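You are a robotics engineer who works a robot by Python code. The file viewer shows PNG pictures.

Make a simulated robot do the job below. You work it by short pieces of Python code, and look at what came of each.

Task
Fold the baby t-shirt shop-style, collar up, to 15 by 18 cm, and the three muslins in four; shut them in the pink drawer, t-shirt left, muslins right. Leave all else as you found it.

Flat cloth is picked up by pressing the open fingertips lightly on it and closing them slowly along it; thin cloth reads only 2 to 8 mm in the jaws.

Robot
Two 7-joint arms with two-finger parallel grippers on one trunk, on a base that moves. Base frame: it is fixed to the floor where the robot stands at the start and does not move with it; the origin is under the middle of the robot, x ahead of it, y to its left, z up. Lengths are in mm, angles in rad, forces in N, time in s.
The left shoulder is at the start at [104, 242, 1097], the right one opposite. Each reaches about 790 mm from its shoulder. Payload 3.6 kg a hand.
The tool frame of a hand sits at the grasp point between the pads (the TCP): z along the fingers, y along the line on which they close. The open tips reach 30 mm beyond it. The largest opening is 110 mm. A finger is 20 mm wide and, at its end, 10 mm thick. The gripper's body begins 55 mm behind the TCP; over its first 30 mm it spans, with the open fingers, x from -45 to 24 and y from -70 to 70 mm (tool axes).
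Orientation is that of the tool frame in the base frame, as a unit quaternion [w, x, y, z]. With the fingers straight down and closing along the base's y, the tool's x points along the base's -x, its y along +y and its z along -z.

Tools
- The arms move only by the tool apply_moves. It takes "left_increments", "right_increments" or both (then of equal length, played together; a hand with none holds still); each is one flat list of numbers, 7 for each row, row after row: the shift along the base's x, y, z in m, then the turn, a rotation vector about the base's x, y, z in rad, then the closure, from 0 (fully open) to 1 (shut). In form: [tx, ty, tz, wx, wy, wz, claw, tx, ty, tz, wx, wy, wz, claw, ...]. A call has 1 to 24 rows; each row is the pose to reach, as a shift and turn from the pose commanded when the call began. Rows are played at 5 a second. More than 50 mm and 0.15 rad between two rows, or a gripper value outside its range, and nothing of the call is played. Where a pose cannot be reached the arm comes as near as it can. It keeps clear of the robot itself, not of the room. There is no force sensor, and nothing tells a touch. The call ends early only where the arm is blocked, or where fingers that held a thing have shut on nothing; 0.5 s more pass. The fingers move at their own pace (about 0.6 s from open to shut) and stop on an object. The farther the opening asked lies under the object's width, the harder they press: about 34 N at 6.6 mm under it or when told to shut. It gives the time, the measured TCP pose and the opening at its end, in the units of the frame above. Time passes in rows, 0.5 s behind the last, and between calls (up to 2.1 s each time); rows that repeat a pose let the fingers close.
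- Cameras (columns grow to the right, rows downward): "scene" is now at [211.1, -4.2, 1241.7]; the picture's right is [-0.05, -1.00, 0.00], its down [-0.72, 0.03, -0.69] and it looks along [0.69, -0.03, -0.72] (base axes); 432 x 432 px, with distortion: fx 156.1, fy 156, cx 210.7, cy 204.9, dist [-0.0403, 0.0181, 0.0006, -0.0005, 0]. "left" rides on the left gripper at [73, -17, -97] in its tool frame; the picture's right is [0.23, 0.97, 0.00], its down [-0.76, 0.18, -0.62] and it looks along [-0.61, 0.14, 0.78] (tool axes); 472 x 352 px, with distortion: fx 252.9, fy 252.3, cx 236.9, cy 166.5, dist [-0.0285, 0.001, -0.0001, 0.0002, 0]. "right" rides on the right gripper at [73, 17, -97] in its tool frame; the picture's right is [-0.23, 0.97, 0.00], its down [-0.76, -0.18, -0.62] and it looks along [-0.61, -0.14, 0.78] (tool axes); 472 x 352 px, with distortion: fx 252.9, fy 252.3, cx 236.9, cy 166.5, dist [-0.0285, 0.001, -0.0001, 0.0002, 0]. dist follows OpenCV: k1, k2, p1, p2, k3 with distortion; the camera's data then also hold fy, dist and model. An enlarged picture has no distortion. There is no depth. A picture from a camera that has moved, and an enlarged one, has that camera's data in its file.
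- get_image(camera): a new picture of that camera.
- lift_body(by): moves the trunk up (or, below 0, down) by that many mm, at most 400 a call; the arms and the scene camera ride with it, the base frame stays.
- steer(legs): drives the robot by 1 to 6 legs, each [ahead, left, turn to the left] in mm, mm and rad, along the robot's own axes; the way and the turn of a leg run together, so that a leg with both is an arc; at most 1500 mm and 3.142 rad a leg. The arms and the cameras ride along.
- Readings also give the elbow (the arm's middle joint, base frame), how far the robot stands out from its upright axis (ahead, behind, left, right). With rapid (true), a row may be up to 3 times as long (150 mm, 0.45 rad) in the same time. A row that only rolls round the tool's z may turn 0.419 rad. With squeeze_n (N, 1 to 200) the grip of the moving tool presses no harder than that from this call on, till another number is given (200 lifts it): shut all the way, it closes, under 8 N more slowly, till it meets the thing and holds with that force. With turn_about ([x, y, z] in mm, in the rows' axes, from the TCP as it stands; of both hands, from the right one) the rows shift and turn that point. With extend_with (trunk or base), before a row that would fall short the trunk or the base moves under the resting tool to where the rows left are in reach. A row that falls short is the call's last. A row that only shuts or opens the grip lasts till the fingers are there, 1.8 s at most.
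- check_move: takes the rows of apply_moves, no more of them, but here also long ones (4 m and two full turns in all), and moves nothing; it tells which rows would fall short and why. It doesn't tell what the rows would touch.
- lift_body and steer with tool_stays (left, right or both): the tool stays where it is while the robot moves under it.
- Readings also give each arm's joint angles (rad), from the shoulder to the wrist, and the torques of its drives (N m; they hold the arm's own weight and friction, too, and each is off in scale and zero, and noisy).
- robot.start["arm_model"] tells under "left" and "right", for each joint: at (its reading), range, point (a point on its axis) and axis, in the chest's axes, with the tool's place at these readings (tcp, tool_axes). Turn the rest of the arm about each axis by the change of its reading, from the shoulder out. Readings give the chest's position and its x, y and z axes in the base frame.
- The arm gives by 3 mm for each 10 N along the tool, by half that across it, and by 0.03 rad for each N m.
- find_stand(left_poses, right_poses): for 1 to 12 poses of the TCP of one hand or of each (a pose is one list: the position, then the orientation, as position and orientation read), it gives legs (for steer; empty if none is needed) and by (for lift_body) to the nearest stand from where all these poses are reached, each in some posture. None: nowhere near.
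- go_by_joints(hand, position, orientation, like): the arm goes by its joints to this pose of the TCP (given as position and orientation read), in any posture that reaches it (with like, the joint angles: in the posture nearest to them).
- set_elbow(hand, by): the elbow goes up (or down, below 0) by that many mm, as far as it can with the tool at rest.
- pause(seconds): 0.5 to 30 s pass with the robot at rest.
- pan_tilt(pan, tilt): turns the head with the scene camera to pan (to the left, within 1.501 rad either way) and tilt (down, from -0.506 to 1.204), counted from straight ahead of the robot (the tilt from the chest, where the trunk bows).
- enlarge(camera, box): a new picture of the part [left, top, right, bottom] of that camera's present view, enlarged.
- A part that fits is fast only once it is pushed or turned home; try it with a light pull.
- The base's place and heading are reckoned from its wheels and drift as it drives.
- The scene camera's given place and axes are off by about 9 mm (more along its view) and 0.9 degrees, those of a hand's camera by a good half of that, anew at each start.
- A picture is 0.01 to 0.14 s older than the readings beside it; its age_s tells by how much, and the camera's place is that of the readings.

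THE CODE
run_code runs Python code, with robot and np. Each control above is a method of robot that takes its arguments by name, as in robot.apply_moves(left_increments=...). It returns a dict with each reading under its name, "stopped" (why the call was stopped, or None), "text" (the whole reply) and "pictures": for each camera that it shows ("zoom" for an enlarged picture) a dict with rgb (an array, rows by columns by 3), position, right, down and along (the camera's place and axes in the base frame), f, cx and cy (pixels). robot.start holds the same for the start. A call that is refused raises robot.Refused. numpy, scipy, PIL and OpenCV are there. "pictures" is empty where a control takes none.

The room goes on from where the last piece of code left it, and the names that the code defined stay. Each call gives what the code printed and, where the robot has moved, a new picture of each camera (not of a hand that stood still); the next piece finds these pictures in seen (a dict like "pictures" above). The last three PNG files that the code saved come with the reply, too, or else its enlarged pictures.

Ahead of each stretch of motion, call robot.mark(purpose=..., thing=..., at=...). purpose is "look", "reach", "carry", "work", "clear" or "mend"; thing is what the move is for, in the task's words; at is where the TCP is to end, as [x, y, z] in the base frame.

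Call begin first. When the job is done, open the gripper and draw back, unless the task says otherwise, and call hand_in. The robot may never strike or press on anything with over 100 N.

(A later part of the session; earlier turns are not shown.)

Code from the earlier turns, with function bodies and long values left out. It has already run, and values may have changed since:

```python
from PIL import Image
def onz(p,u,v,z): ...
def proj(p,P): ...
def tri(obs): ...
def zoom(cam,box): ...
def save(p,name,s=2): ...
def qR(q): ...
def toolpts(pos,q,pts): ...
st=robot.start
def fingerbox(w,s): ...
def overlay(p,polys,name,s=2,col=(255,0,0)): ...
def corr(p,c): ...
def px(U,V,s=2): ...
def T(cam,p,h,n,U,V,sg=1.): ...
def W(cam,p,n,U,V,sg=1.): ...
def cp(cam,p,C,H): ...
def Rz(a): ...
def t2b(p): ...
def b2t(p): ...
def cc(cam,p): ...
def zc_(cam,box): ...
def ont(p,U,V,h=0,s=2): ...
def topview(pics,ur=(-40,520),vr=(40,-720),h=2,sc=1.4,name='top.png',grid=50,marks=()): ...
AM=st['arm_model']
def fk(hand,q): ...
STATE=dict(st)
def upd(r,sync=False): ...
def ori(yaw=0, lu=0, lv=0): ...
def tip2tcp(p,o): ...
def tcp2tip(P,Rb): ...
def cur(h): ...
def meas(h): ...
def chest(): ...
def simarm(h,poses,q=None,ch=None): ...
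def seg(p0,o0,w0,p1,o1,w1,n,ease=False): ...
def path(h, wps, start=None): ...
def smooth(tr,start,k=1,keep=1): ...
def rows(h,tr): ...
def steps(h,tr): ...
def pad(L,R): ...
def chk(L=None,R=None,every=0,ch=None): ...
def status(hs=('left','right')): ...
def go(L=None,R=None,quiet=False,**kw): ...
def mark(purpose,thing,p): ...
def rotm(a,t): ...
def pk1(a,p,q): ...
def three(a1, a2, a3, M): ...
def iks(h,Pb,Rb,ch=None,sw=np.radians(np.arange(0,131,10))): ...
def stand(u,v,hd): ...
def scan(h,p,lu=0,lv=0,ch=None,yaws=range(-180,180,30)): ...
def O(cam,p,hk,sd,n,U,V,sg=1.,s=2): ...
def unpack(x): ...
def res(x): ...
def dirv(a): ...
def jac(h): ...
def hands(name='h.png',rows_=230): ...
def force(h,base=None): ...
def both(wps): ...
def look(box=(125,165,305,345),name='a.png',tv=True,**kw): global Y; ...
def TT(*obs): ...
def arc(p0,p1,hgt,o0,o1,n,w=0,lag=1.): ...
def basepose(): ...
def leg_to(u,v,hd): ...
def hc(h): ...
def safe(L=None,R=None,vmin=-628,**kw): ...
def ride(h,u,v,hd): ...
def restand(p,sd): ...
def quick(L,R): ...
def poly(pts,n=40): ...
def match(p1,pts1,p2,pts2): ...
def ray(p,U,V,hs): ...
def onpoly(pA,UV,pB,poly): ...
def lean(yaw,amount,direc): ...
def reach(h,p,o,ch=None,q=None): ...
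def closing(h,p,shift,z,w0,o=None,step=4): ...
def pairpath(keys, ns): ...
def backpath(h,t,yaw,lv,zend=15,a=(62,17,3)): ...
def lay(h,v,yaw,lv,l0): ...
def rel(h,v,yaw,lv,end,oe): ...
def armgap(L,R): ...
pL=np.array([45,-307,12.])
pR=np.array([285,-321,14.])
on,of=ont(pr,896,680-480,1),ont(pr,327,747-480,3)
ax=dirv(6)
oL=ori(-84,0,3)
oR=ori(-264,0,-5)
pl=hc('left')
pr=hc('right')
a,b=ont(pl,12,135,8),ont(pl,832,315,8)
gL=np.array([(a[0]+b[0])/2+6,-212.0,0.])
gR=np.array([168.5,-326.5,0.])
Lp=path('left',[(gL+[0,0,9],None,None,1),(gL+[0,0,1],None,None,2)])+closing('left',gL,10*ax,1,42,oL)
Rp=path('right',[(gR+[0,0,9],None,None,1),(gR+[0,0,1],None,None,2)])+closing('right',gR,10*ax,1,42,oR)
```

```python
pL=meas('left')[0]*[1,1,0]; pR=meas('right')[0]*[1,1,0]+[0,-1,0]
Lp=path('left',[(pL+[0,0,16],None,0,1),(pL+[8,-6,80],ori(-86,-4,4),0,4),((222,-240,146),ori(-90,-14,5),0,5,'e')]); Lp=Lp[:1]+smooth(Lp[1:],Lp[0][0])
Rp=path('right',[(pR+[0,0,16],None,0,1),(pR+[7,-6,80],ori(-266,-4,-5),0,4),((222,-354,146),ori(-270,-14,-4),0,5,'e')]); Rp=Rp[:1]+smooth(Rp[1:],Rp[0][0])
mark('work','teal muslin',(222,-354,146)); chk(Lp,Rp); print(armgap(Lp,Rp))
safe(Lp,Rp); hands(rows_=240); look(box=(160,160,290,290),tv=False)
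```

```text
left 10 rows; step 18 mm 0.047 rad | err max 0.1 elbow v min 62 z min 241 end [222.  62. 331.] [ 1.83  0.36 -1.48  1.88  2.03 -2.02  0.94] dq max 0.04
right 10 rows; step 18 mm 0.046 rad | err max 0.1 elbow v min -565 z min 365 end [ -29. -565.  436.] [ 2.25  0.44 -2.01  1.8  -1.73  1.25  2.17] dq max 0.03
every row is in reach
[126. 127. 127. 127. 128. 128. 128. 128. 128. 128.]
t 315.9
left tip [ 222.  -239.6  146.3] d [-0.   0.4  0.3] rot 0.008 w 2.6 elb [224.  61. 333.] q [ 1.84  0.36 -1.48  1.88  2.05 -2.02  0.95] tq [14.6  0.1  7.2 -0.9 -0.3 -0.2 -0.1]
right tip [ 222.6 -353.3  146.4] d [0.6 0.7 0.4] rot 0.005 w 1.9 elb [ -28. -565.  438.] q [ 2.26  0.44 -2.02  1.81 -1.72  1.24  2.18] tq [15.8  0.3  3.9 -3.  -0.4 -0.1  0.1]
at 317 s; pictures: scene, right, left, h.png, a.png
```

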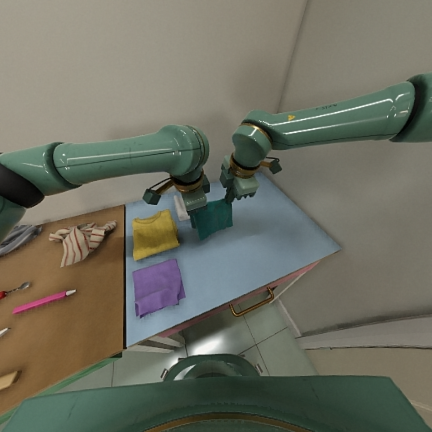

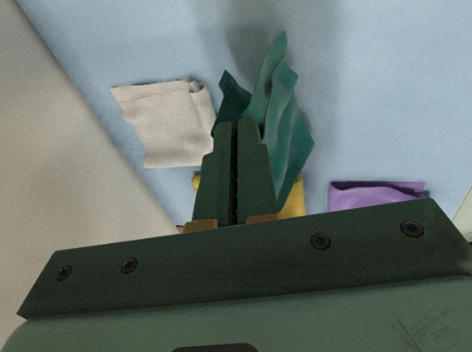

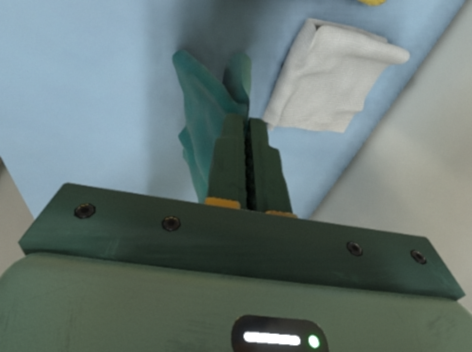

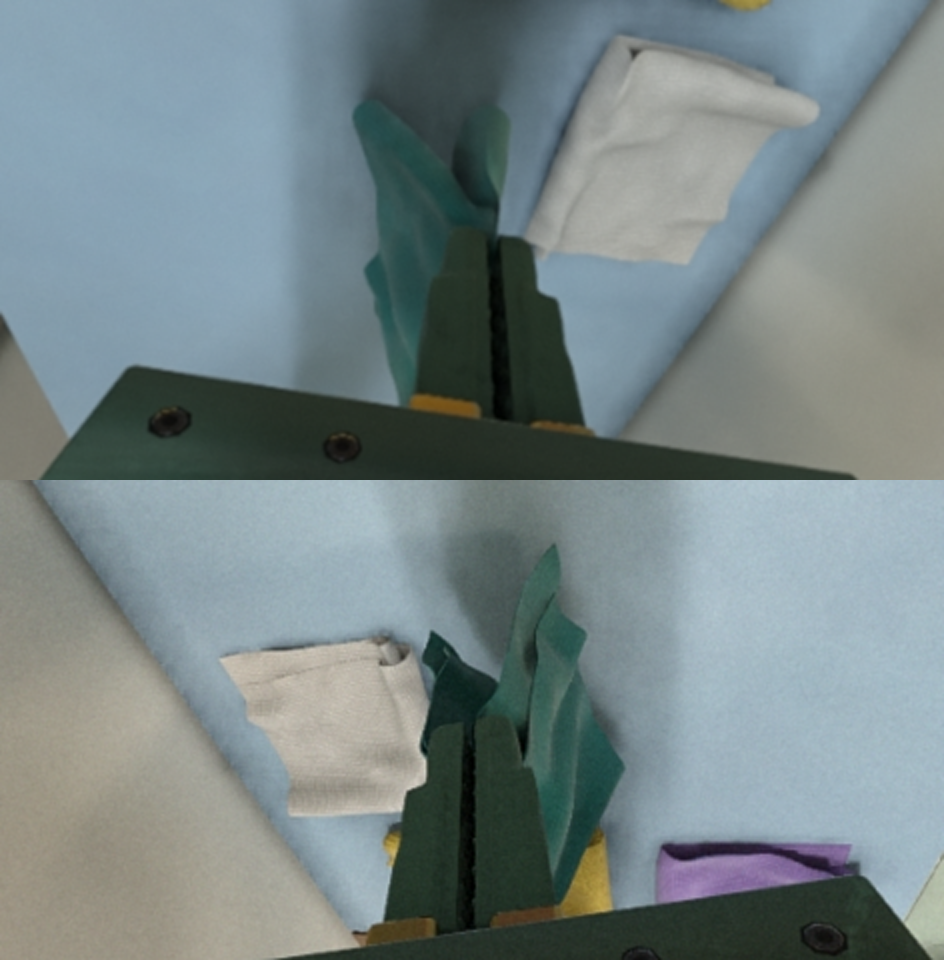

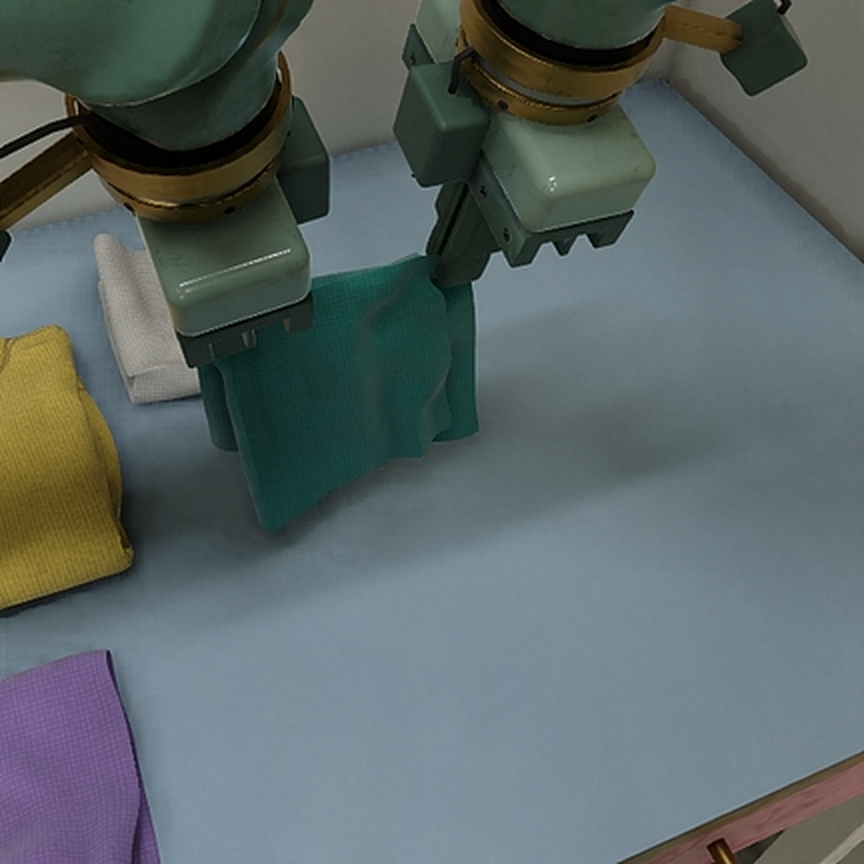

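```python
def lay(h,v,yaw,lv):
    p=path(h,[((219,v,130),None,0,1),((182,v,105),ori(yaw,-16,lv),0,3),((120,v,42),ori(yaw,-18,lv),0,4),((97,v,17),ori(yaw,-18,lv),0,3,'e')]); return smooth(p,cur(h)[0])
Lp=lay('left',-240,-90,5); Rp=lay('right',-354,-270,-4)
mark('work','teal muslin',(97,-354,17)); chk(Lp,Rp); print(armgap(Lp,Rp))
```

```text
left 11 rows; step 22 mm 0.012 rad | err max 0.0 elbow v min 4 z min 262 end [208.   4. 262.] [ 1.63  0.16 -1.77  2.14  1.67 -2.    1.44] dq max 0.06
right 11 rows; step 22 mm 0.012 rad | err max 0.0 elbow v min -605 z min 376 end [ -44. -605.  376.] [ 2.08  0.58 -2.24  2.32 -2.44  1.11  2.86] dq max 0.10
every row is in reach
[128. 128. 128. 128. 128. 128. 128. 128. 128. 128. 128.]
at 317 s; pictures: scene
```

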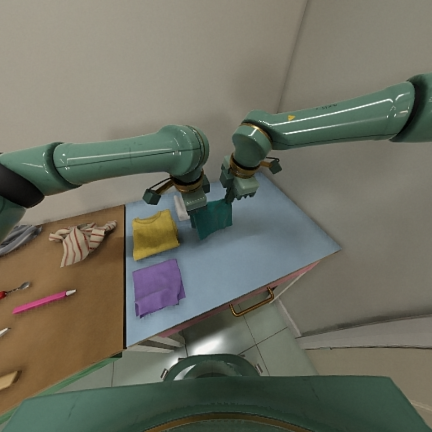

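```python
def lay(h,v,yaw,lv):
    p=path(h,[((219,v,130),None,0,1),((182,v+3,105),ori(yaw,-15,lv),0,3),((121,v+6,42),ori(yaw,-15,lv),0,4),((99,v+6,17),ori(yaw,-15,lv),0,3,'e')]); return smooth(p,cur(h)[0])
Lp=lay('left',-240,-90,5); Rp=lay('right',-354,-270,-3)
safe(Lp,Rp); hands(rows_=240); look(box=(160,190,290,320),tv=False)
```

```text
t 320.3
left tip [  99.2 -233.4   16.3] d [ 0.2  0.6 -0.7] rot 0.004 w 2.6 elb [210.  21. 255.] q [ 1.6   0.22 -1.74  2.15  1.68 -1.97  1.37] tq [11.2 -0.5  6.1  1.1  0.2 -0.1 -0.1]
right tip [  99.4 -346.5   18.3] d [0.4 1.5 1.3] rot 0.010 w 1.9 elb [ -42. -609.  349.] q [ 1.96  0.6  -2.08  2.28 -2.38  1.26  2.7 ] tq [12.7  0.3  3.   0.6 -0.5  0.1  0.2]
at 320 s; pictures: scene, right, left, h.png, a.png
```

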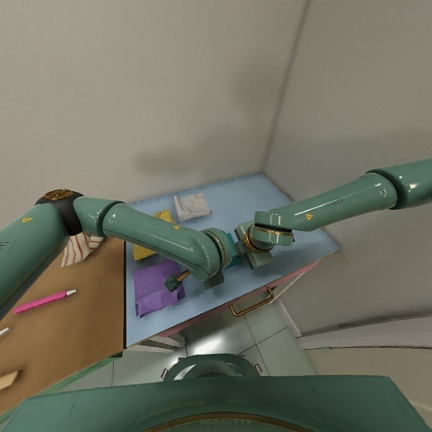

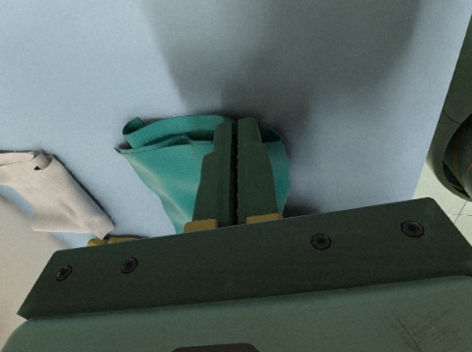

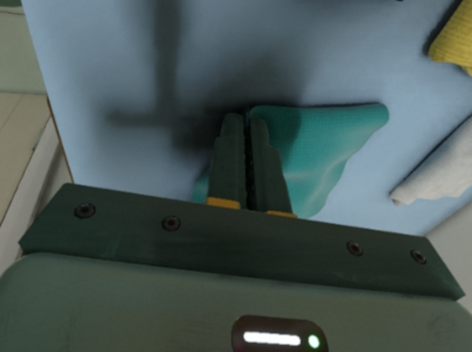

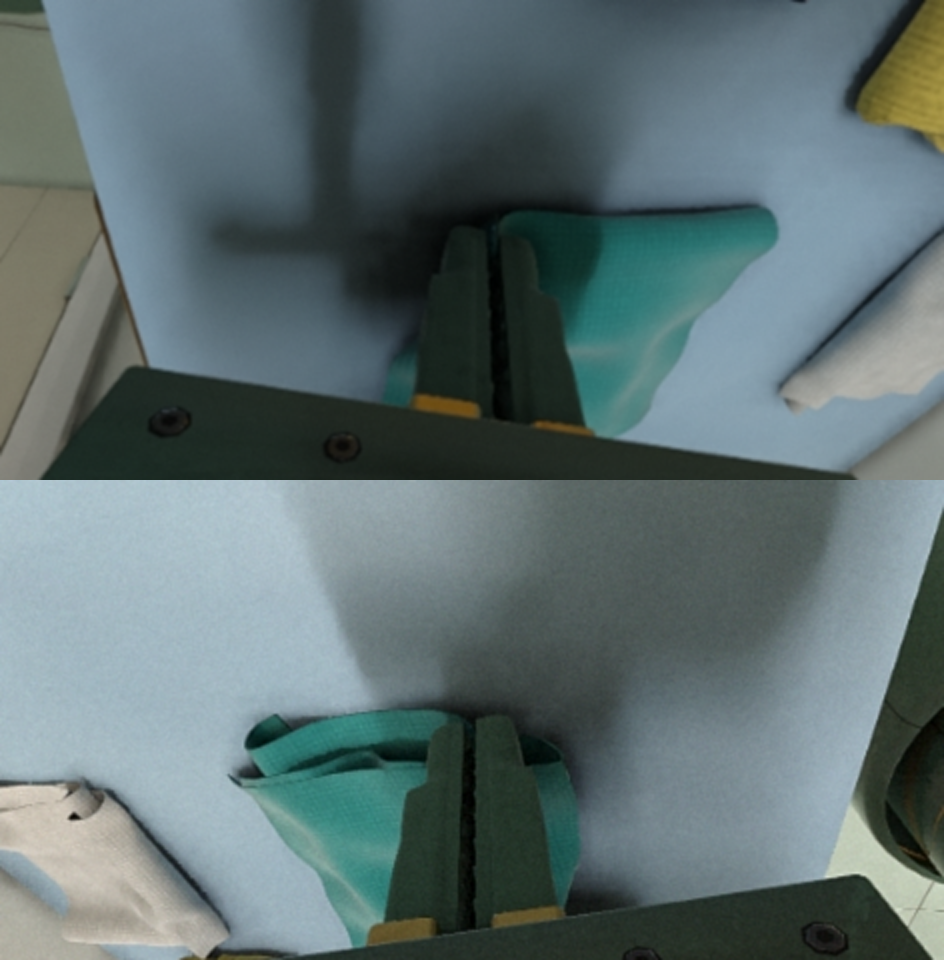

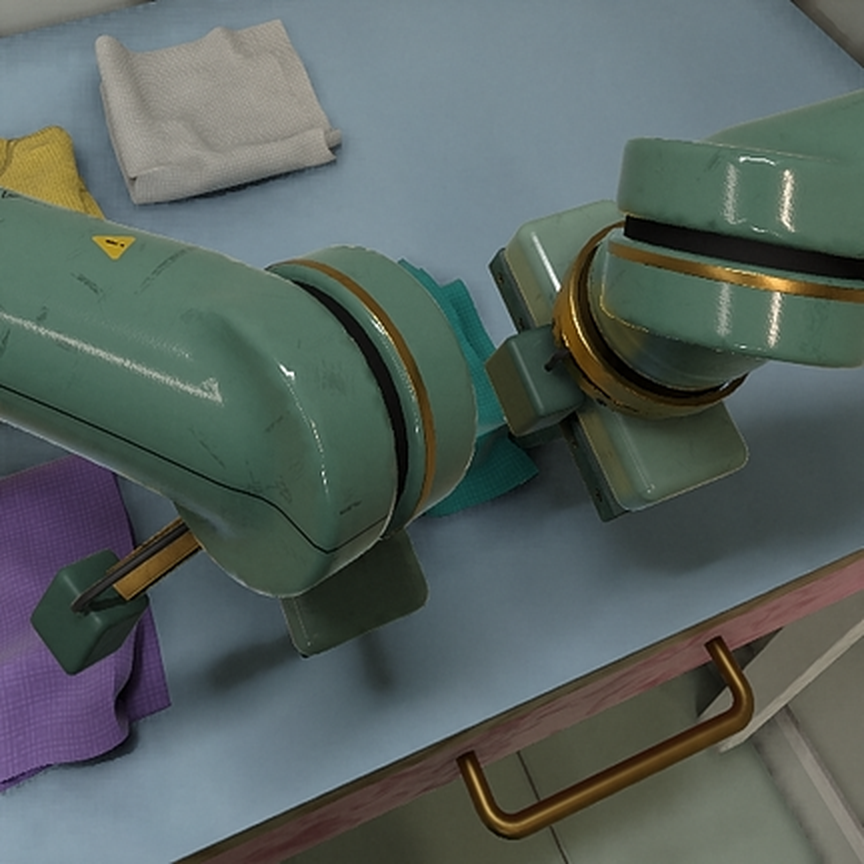

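```python
Z1=zc_('right',(100,95,300,235)); save(Z1,'zg.png'); Z2=zc_('right',(105,105,195,170)); save(Z2,'zl.png'); save(zc_('scene',(210,222,255,272)),'a.png')
```

```text
at 320 s; pictures: zg.png, zl.png, a.png
```

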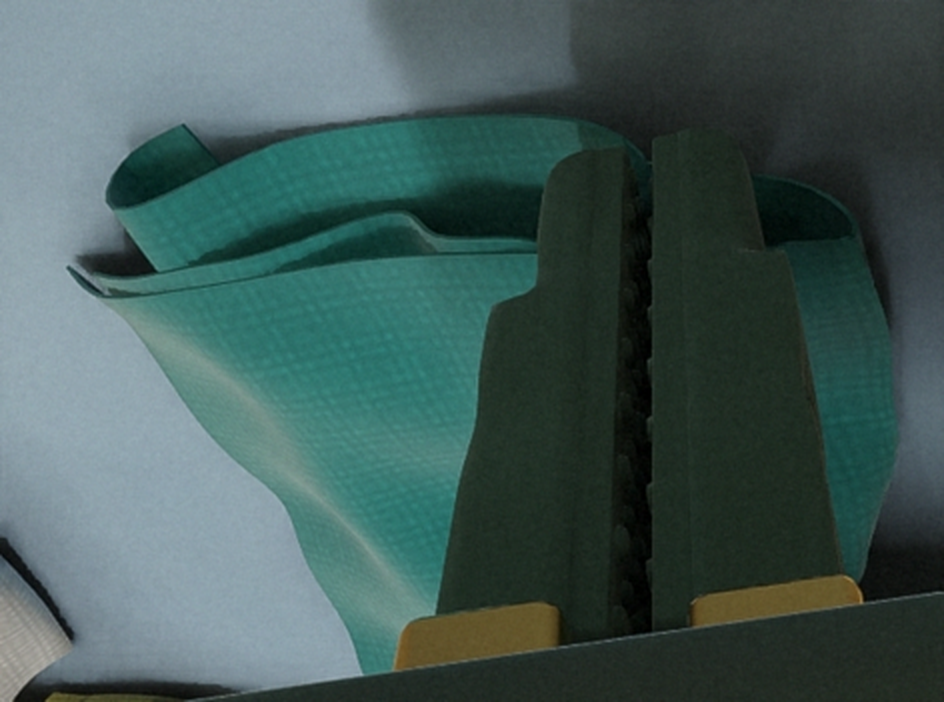

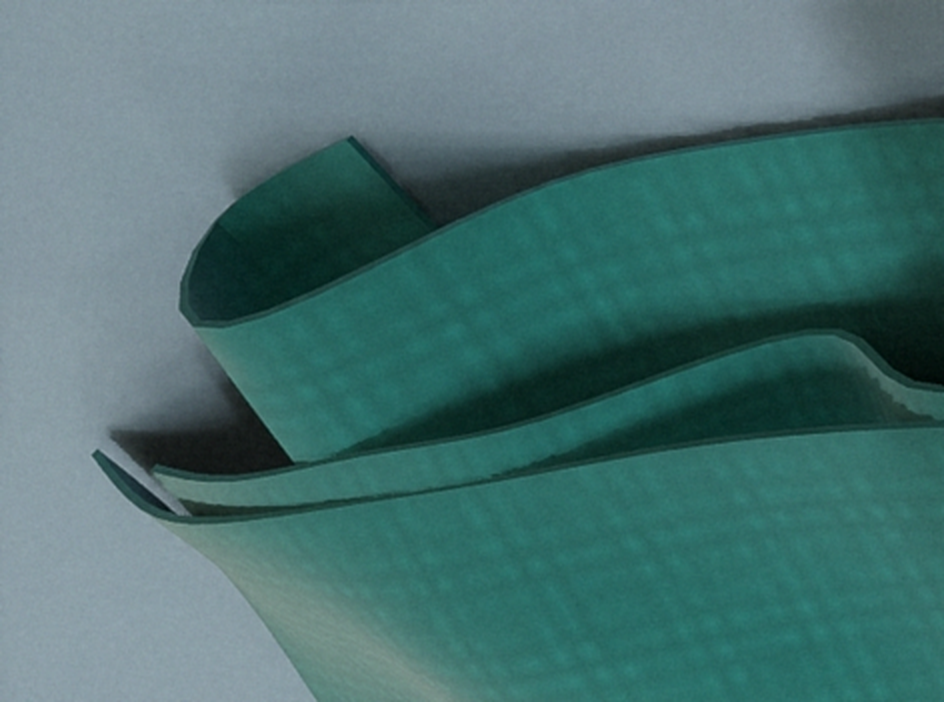

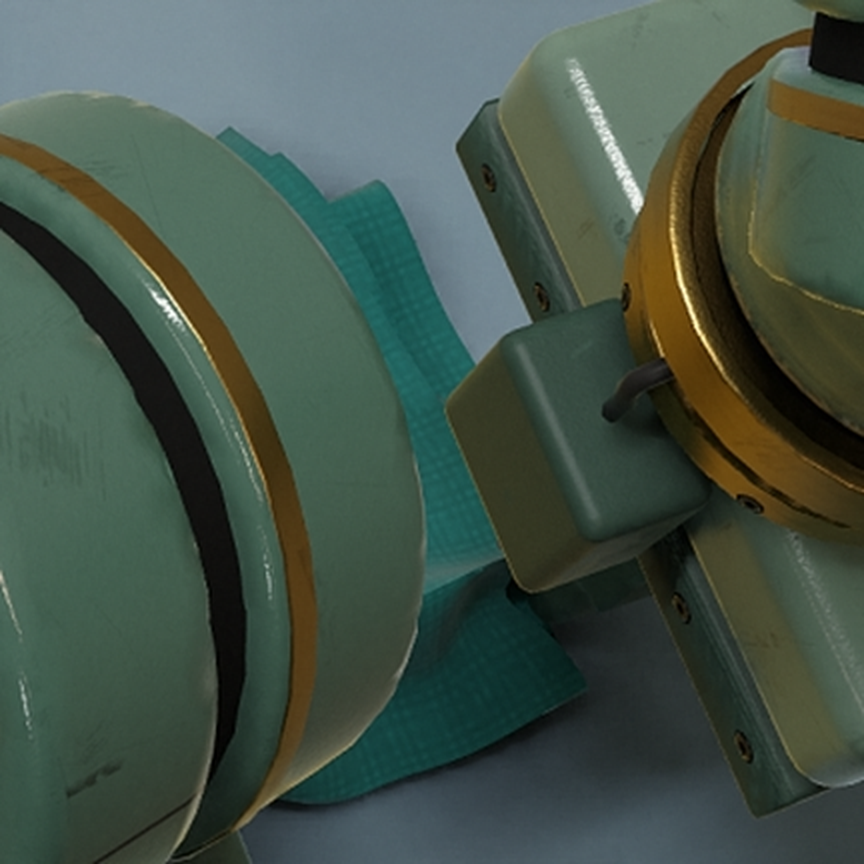

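```python
def up(h,v,yaw,lv):
    p=path(h,[((135,v,70),None,0,3),((200,v,150),ori(yaw,-17,lv),0,4),((262,v,160),ori(yaw,-20,lv),0,4,'e')]); return smooth(p,cur(h)[0])
Lp=up('left',-234,-90,5); Rp=up('right',-350,-270,-3)
mark('mend','teal muslin',(262,-350,160))
safe(Lp,Rp); hands(rows_=240); look(box=(170,150,280,260),tv=False); save(zc_('right',(180,10,350,200)),'zg.png')
```

```text
t 323.0
left tip [ 262.1 -233.4  159.1] d [ 0.1  0.6 -0.9] rot 0.006 w 2.6 elb [224.  71. 335.] q [ 1.84  0.39 -1.47  1.85  1.96 -2.04  0.88] tq [15.   0.7  7.  -0.8 -0.4 -0.4 -0.1]
right tip [ 262.8 -348.6  160.6] d [0.8 1.4 0.6] rot 0.007 w 1.9 elb [ -13. -561.  414.] q [ 2.15  0.42 -1.87  1.71 -1.91  1.34  2.17] tq [16.1  1.2  4.1 -2.9 -0.7 -0.2  0.2]
at 324 s; pictures: scene, right, left, h.png, a.png, zg.png
```

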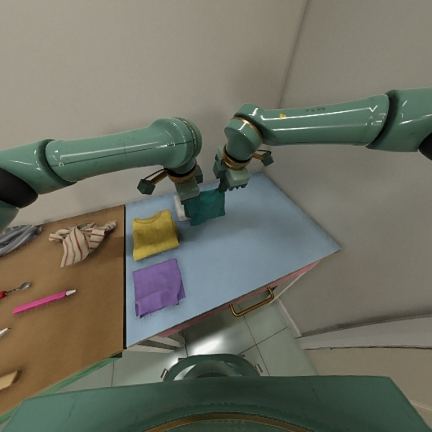

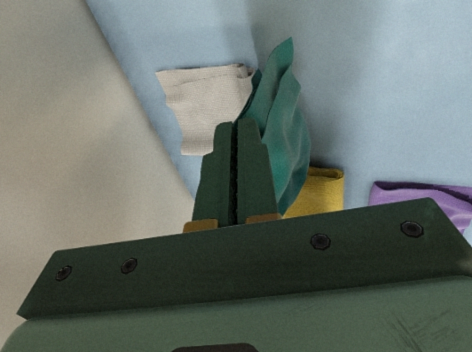

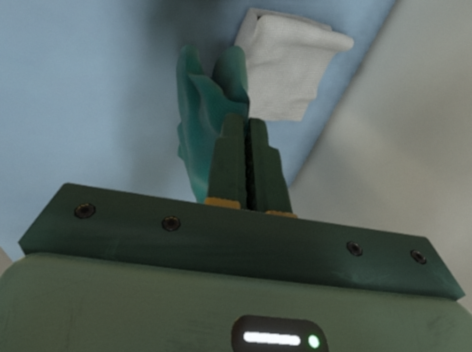

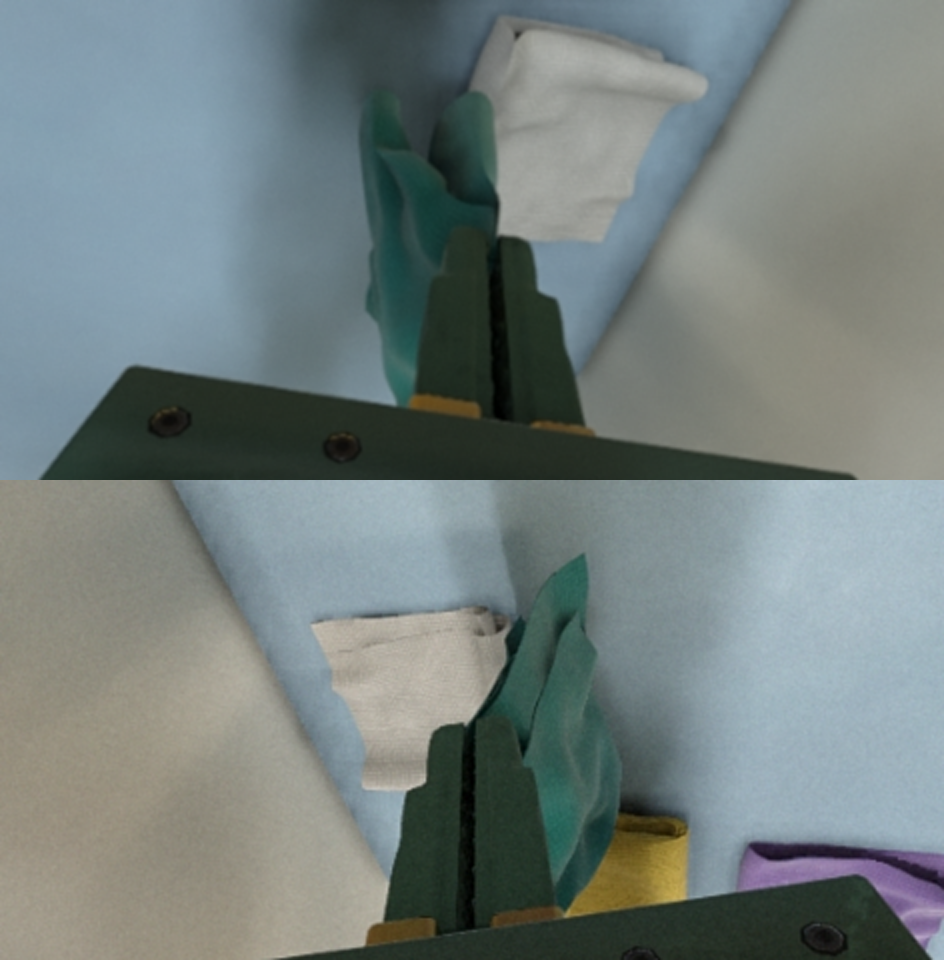

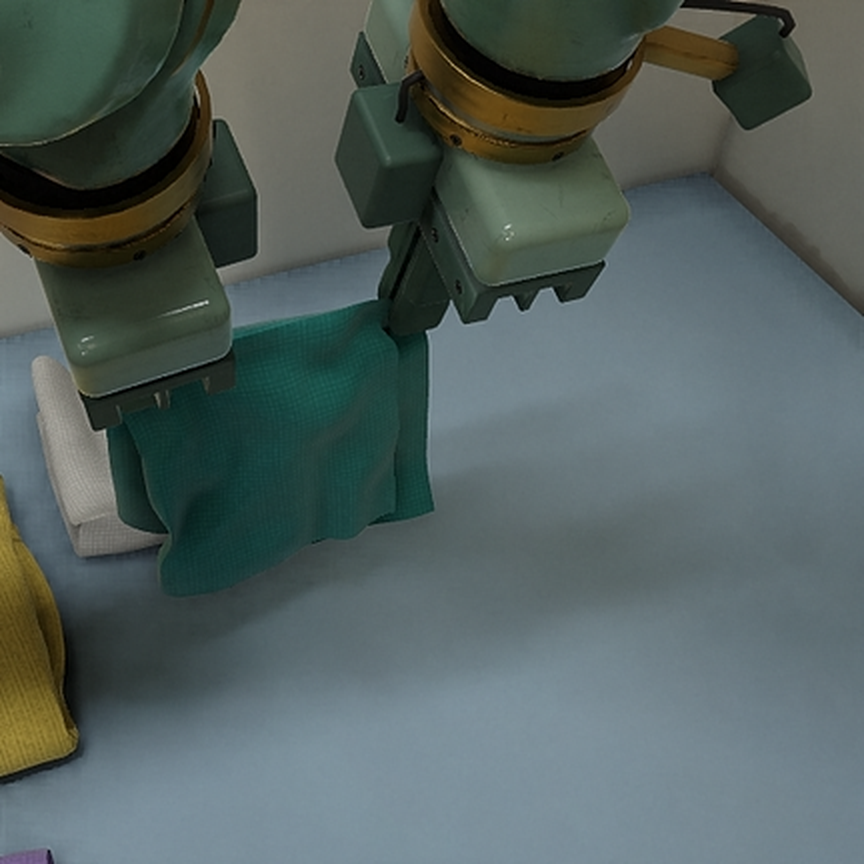

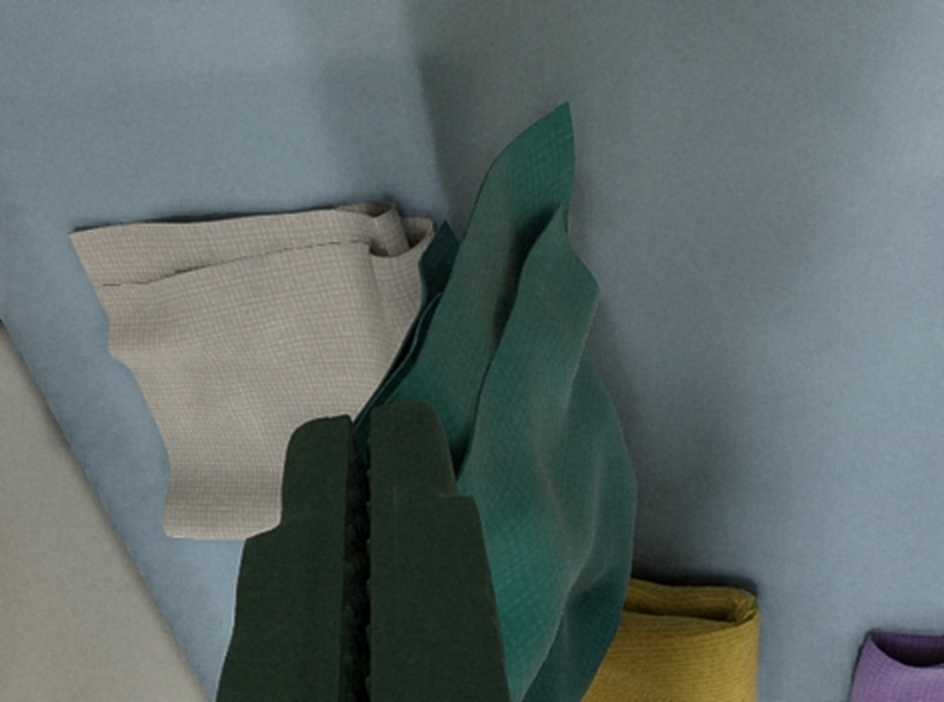

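```python
pl=hc('left'); pr=hc('right'); Z1=zc_('right',(180,10,350,200))
print('near inner corner',TT((Z1,567,101),(Y,434,511)))
print('near outer corner',TT((Z1,562,203),(Y,395,510)))
print('near closed',TT((pl,385,95),(Y,172,597)))
print('far closed',TT((pl,478,92),(Y,135,528)))
```

```text
near inner corner (array([ 251.9, -364.1,   38.5]), [0.7, 0.7])
near outer corner (array([ 253.5, -343.8,   46.3]), [0.4, 0.4])
near closed (array([ 259. , -235.1,   26. ]), [1.3, 1.3])
far closed (array([ 305.9, -229.3,   24.9]), [0.5, 0.5])
at 324 s; pictures: 750_zoom.png
```

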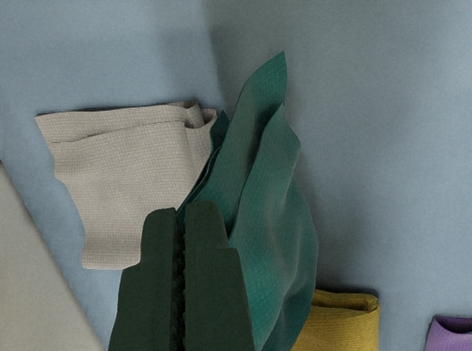

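```python
def lay2(h,v,yaw,lv,zs):
    us=(250,215,172,138,100,82); ln=(-20,-20,-19,-16,-13,-12); ns=(2,2,2,2,2,2)
    p=path(h,[((u,v,z),ori(yaw,l,lv),0,n) for u,z,l,n in zip(us,zs,ln,ns)]); return smooth(p,cur(h)[0])
Lp=lay2('left',-232,-90,5,(136,124,106,79,36,16)); Rp=lay2('right',-347,-270,-2,(126,112,95,71,34,16))
chk(Lp,Rp); mark('work','teal muslin',(82,-347,16))
safe(Lp,Rp); hands(rows_=240); save(zc_('right',(100,95,300,235)),'zg.png'); save(zc_('scene',(200,215,265,285)),'a.png')
```

```text
left 12 rows; step 26 mm 0.026 rad | err max 0.0 elbow v min 17 z min 253 end [210.  17. 253.] [ 1.6   0.21 -1.73  2.16  1.71 -1.95  1.38] dq max 0.07
right 12 rows; step 24 mm 0.026 rad | err max 0.0 elbow v min -606 z min 352 end [ -39. -606.  352.] [ 1.97  0.59 -2.1   2.3  -2.35  1.29  2.7 ] dq max 0.08
every row is in reach
t 327.8
left tip [  82.4 -231.6   16.7] d [0.4 0.4 0.7] rot 0.005 w 2.6 elb [210.  17. 253.] q [ 1.6   0.21 -1.72  2.16  1.72 -1.96  1.39] tq [10.8 -0.6  5.8  0.6  0.1 -0.1 -0.2]
right tip [  82.9 -346.2   16.3] d [0.9 0.8 0.3] rot 0.006 w 1.9 elb [ -40. -606.  353.] q [ 1.98  0.59 -2.1   2.3  -2.34  1.28  2.7 ] tq [12.2  1.   3.   0.2 -0.2  0.2  0.1]
at 328 s; pictures: scene, right, left, h.png, zg.png, a.png
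```

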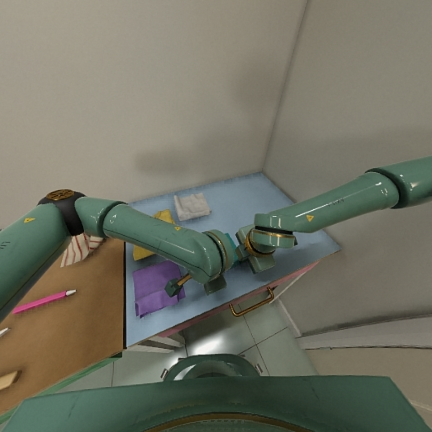

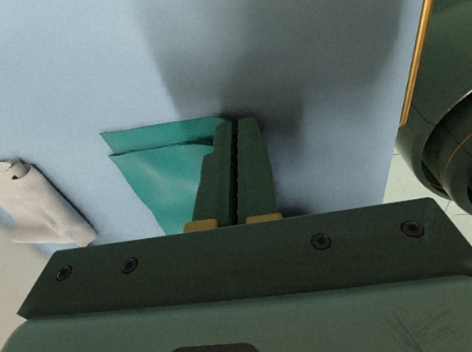

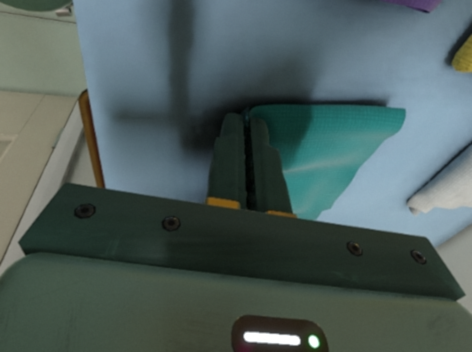

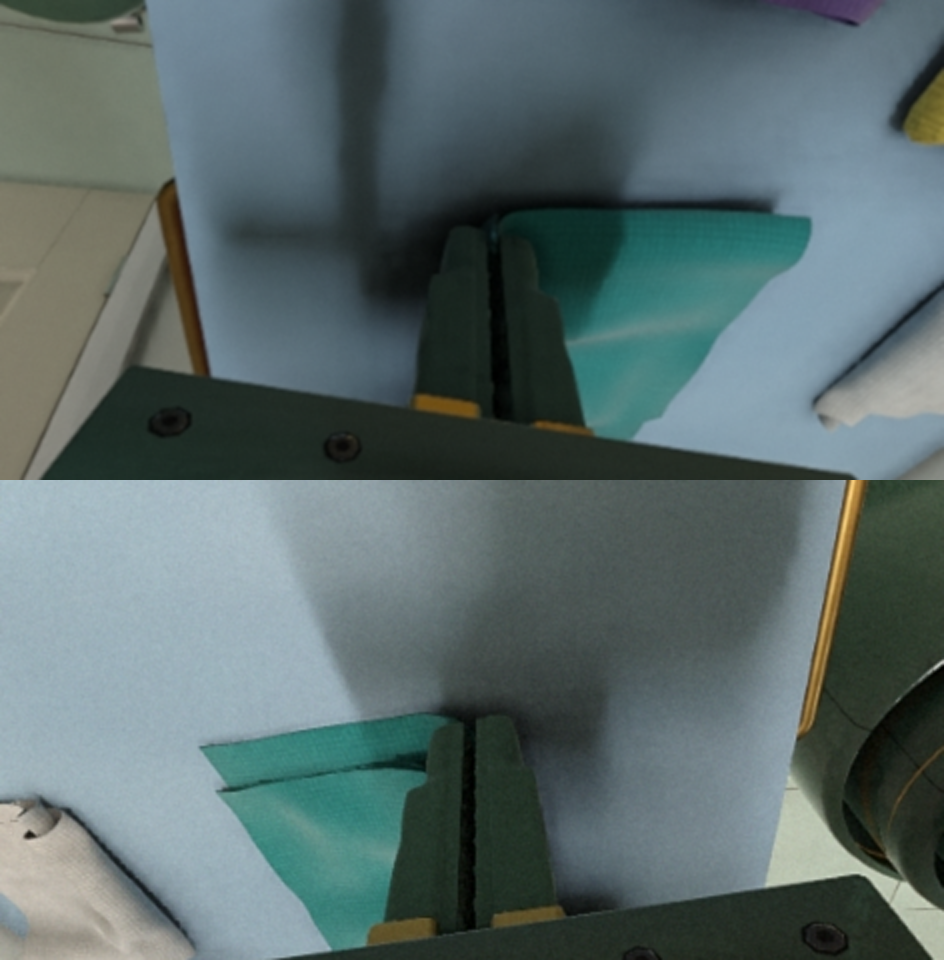

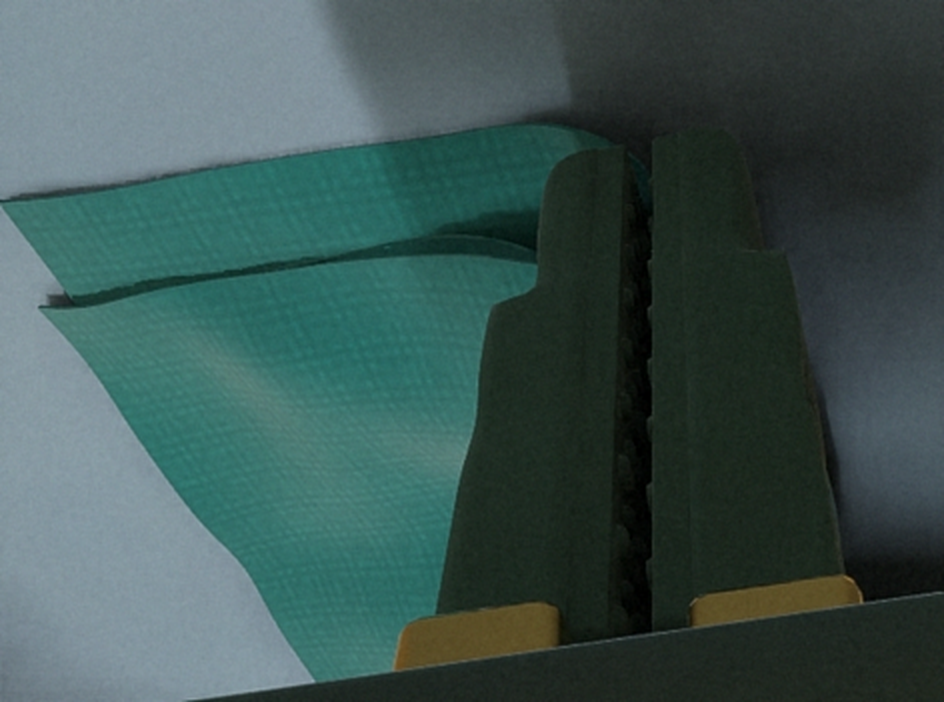

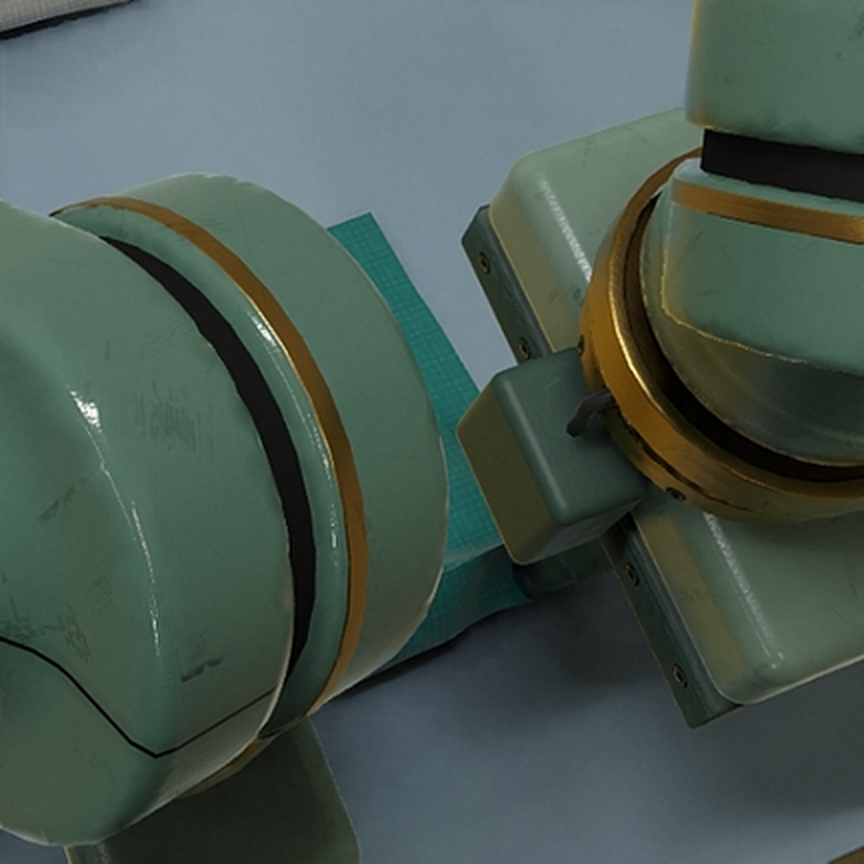

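```python
def sw_ok(h,p,o,ch,br):
    d,s=iks(h,*tip2tcp(p,o),ch=ch,sw=np.radians(np.arange(0,141,10)))
    s=[x for x in s if np.sign(x[1][5])==br and abs(x[1][2])<2.45 and abs(x[1][4])<2.75 and abs(x[1][6])<2.9 and x[1][1]>-.33 and x[2][1]>-605 and x[2][2]>50]
    return '%3d[%s]'%(d,','.join(str(int(round(x[0]/10))) for x in s))
tasks=[('hdl0',(-30,-350,-95),ori(-270,-35,0)),('hdl1',(-262,-350,-97),ori(-270,-10,0)),('teal',(85,-290,5),ori(-270,-10,0)),('purp',(165,-88,5),ori(-90,0,0)),('grey',(318,-265,5),ori(-270,-20,0)),
('shirt',(215,-101,5),ori(-270,-10,0)),('d0',(-95,-590,10),ori(-180,0,20)),('d1',(-95,-430,-105),ori(-180,0,15)),('s1',(-107,-95,-105),ori(-180,0,5))]
for (u0,v0,h0,lz) in [(-400,-114,0,0),(-400,-30,0,0),(-400,-30,0,100),(-400,-60,.15,60),(-400,-114,-.15,100)]:
    c=stand(u0,v0,h0); c=(c[0]+[0,0,lz],c[1])
    print((u0,v0,h0,lz))
    for br in (1,-1): print('   br',br,' '.join(n+':'+sw_ok('right',p,o,c,br) for n,p,o in tasks))
print(st.keys()); print({k:v for k,v in STATE.items() if 'stands' in k or 'out' in k or 'chest' in k or 'trunk' in k or 'base' in k})
```

```text
(-400, -114, 0, 0)
   br 1 hdl0:275[2,3,4,5,6] hdl1:203[] teal:363[4,8,9,10,11,12,12,13] purp:542[1,2,7,8,9,10,11,12,13,14] grey:557[0,1,7,8,9,10,11,12,13] shirt:546[1,2,7,8,9,10,11,12,13,14] d0:277[6] d1:295[4,5,6] s1:397[8,9,10,11,12,13]
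   br -1 hdl0:275[2,3,4,5,6,11] hdl1:203[] teal:363[4,5,6,7,8,9,10,11,12,12,13] purp:542[14] grey:557[0,1,2,3,4,5,6,7,8,9,10,11,12,13] shirt:546[1,2,3,4,5,6,7,8,9,10,11,12,13,14] d0:277[6] d1:295[4,5,6] s1:397[4,5,6,7,8,9,10,11,12,13]
(-400, -30, 0, 0)
   br 1 hdl0:286[] hdl1:217[] teal:358[8,9,10,11,12,12,13,14] purp:505[2,3,7,8,9,10,11,12,13,14] grey:550[0,1,7,8,9,10,11,12,13] shirt:512[0,1,2,3,7,8,9,10,11,12,13,14] d0:332[4,5,10,11,12,13,14] d1:311[4,5,14] s1:343[4,9,10,11,12]
   br -1 hdl0:286[3,4,5,6,7,8,9,10,11,12] hdl1:217[] teal:358[4,5,6,7,8,9,10,11,12,12,13,14] purp:505[2,3,14] grey:550[0,1,2,3,4,5,6,7,8,9,10,11,12,13] shirt:512[0,1,2,3,4,5,6,7,8,9,10,11,12,13,14] d0:332[4,5,6,7,8,8,9,9,10,11,12,13,14] d1:311[4,5,6,7,8,9,10,11,12,14] s1:343[4,5,6,7,8,9,10,11,12]
(-400, -30, 0, 100)
   br 1 hdl0:373[10,14] hdl1:313[] teal:398[0,1,2,8,9,10,11,12] purp:534[0,1,2,7,8,9,10,11,12,13] grey:578[0,6,7,8,9,10,11,12,13] shirt:541[0,1,7,8,9,10,11,12,13] d0:376[0,1,2,3,4,11,12,13,14] d1:387[0,1,2,3,4] s1:411[0,1,2,3,9,10,11]
   br -1 hdl0:373[0,1,2,3,4,5,6,7,8,9,10,11,12,13,14] hdl1:313[7,8,9,10,11,12,13,14] teal:398[0,1,2,3,4,5,6,7,8,9,10,11,12] purp:534[0,1,12,13] grey:578[0,1,2,3,4,5,6,7,8,9,10,11,12,13] shirt:541[0,1,2,3,4,5,6,7,8,9,10,11,12,13] d0:376[3,4,5,6,7,8,9,10,11,12,13,14] d1:387[1,2,3,4,5,6,7,8,9,10,11,12,13] s1:411[0,1,2,3,4,5,6,7,8,9,10,11]
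(-400, -60, 0.15, 60)
   br 1 hdl0:322[9,10,11] hdl1:274[] teal:347[0,1,2,3,9,10,11,12,12,13] purp:494[0,1,2,3,7,8,9,10,11,12,13] grey:532[0,1,7,8,9,10,11,12,13] shirt:501[0,1,2,7,8,9,10,11,12,13] d0:329[0,1,2,3,4,5,11,12,13,14] d1:333[0,1,2,3,4,5] s1:373[0,1,2,3,9,10,11]
   br -1 hdl0:322[1,2,3,4,5,6,7,8,9,10,11,12,13,14] hdl1:274[11,12,13,14] teal:347[0,1,2,3,4,5,6,7,8,9,10,11,12,12,13,14] purp:494[] grey:532[0,1,2,3,4,5,6,7,8,9,10,11,12,13] shirt:501[0,1,2,3,4,5,6,7,8,9,10,11,12,13] d0:329[2,3,4,5,6,7,7,8,8,9,9,10,10,11,12,13,14] d1:333[1,2,3,4,5,6,7,8,9,10,11,12,13] s1:373[0,1,2,3,4,5,6,7,8,9,10,11]
(-400, -114, -0.15, 100)
   br 1 hdl0:381[1,2,3,4,5,6,7,8] hdl1:305[0,1,2,2,3,3,4] teal:437[0,1,2,8,9,10,11,12,13] purp:605[] grey:622[] shirt:610[] d0:347[0,1,2,3,4,5] d1:395[0,1,2,3,4,12] s1:482[0,1,2,8,9,10]
   br -1 hdl0:381[0,1,2,3,4,5,6,7,8,9,10,11] hdl1:305[0,1,2,2,3,3,4,8] teal:437[0,1,2,3,4,5,6,7,8,9,10,11,12,13] purp:605[] grey:622[] shirt:610[] d0:347[1,2,3,4,5,6] d1:395[0,1,2,3,4,5,6,7,8,9,10,11,12] s1:482[0,1,2,3,4,5,6,7,8,9,10]
dict_keys(['stopped', 'text', 't', 'left_position', 'left_orientation', 'left_width', 'left_joint angles', 'left_joint torques', 'left_elbow', 'right_position', 'right_orientation', 'right_width', 'right_joint angles', 'right_joint torques', 'right_elbow', 'trunk travel left (down, up)', 'robot x, y, heading', 'stands out', 'chest position', 'chest axes', 'head pan, tilt', 'pictures', 'arm_model'])
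{'trunk travel left (down, up)': [-214.0, 549.0], 'stands out': [480.0, 300.0, 350.0, 460.0], 'chest position': [341.4, 55.5, 1100.2], 'chest axes': [[0.9708, -0.04, -0.2365], [0.0412, 0.9992, 0.0001], [0.2363, -0.0098, 0.9716]], "left joints allow a turn about the tool's z of": [4.538, -1.571], "right joints allow a turn about the tool's z of": [0.873, -6.109], 'right hand out of reach, approached as far as the arm can': 'row 5 (row 5: joint 2, 5 at its end (1 is at the shoulder); short by 3.0 mm and 0.017 rad)'}
at 328 s; pictures: none, as the robot has not moved
```

```python
print(st['right_joint angles'],st['left_joint angles'],st['chest axes'],st['chest position'])
def seq(yoff=0):
    S=[]
    def a(name,wps): S.append((name,wps))
    a('toHandle',[((-70,-385,20),(90,-35,0)),((-30,-385,-95),(90,-35,0))])
    a('pull',[((-150,-385,-97),(90,-8,0)),((-270,-385,-97),(90,22,0))])
    a('toShirt',[((-255,-385,-10),(90,22,0)),((0,-250,110),(90,0,0)),((215,-101,60),(90,-10,0)),((215,-101,5),(90,-10,0))])
    a('shirt',[((200,-110,220),(80,-10,0)),((-105,-380,220),(0,0,5)),((-105,-380,70),(0,0,5)),((-105,-270,35),(0,0,10)),((-105,-90,-100),(0,0,10))])
    a('toTeal',[((-105,-90,40),(0,0,10)),((60,-270,70),(-90,-10,0)),((80,-280,5),(-90,-10,0))])
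    a('teal',[((70,-290,160),(-80,-8,0)),((-105,-330,160),(0,0,0)),((-105,-340,10),(0,0,0)),((-105,-430,-20),(0,0,-5)),((-105,-540,-105),(0,0,-8))])
    a('push',[((-185,-490,-60),(0,0,0)),((-185,-490,-115),(0,0,0)),((-35,-490,-115),(0,-25,0))])
    a('toGrey',[((-80,-450,60),(-20,-15,0)),((280,-265,70),(-90,-20,0)),((318,-265,5),(-90,-20,0))])
    a('grey',[((290,-270,170),(-80,-15,0)),((-115,-350,160),(0,0,0)),((-115,-380,10),(0,0,0)),((-115,-470,-20),(0,0,-5)),((-115,-585,-105),(0,0,-8))])
    a('toPurple',[((-115,-570,50),(0,0,0)),((150,-110,70),(90,0,0)),((165,-88,5),(90,0,0))])
    a('purple',[((140,-100,165),(80,0,0)),((-115,-280,160),(0,0,0)),((-115,-285,10),(0,0,0)),((-115,-370,-20),(0,0,-5)),((-115,-480,-100),(0,0,-8))])
    return S
def runseq(ch,q,start,S,verbose=True):
    p,e=np.array(start[0],float),np.array(start[1],float); worst=[]
    for name,wps in S:
        poses=[]
        for p1,e1_ in wps:
            p1=np.array(p1,float); e1_=np.array(e1_,float); n=int(max(2,np.linalg.norm(p1-p)/30,np.abs(e1_-e).max()/7))
            for i in range(1,n+1): s=i/n; poses.append(tip2tcp(p*(1-s)+p1*s,ori(*(e*(1-s)+e1_*s))))
            p,e=p1,e1_
        s=simarm('right',poses,q=q,ch=ch); q=s[-1][0]; Q=np.array([x[0] for x in s]); E=np.array([x[1] for x in s])
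        rng=np.array(AM['right']['range']); mg=np.minimum(Q-rng[:,0],rng[:,1]-Q).min(0)
        if verbose: print('  %-9s err %4.0f  elb v %4.0f z %4.0f u %4.0f | margin j%d %.2f |q6|min %.2f'%(name,max(x[3] for x in s),E[:,1].min(),E[:,2].min(),E[:,0].min(),mg.argmin()+1,mg.min(),np.abs(Q[:,5]).min()),q.round(1))
    return q
start=((-20,-330,110),(90,-15,0))
for (u0,v0,h0) in [(-405,-30,0)]:
    ch=stand(u0,v0,h0)
    d,s=iks('right',*tip2tcp(start[0],ori(*start[1])),ch=ch,sw=np.radians([50,80,110]))
    for x in s:
        if x[1][2]<0 and x[1][0]>0:
            print((u0,v0,h0),round(x[0]),x[1].round(2)); runseq(ch,x[1],start,seq())
```

```text
[1.878, 0.948, -1.618, 2.084, -2.136, 1.895, -2.621] [1.182, 0.644, -0.988, 1.728, 1.922, -2.262, 1.702] [[0.972, 0.0, -0.2352], [0.0, 1.0, 0.0], [0.2352, 0.0, 0.972]] [85.2, -0.0, 1101.3]
at 328 s; pictures: none, as the robot has not moved
```

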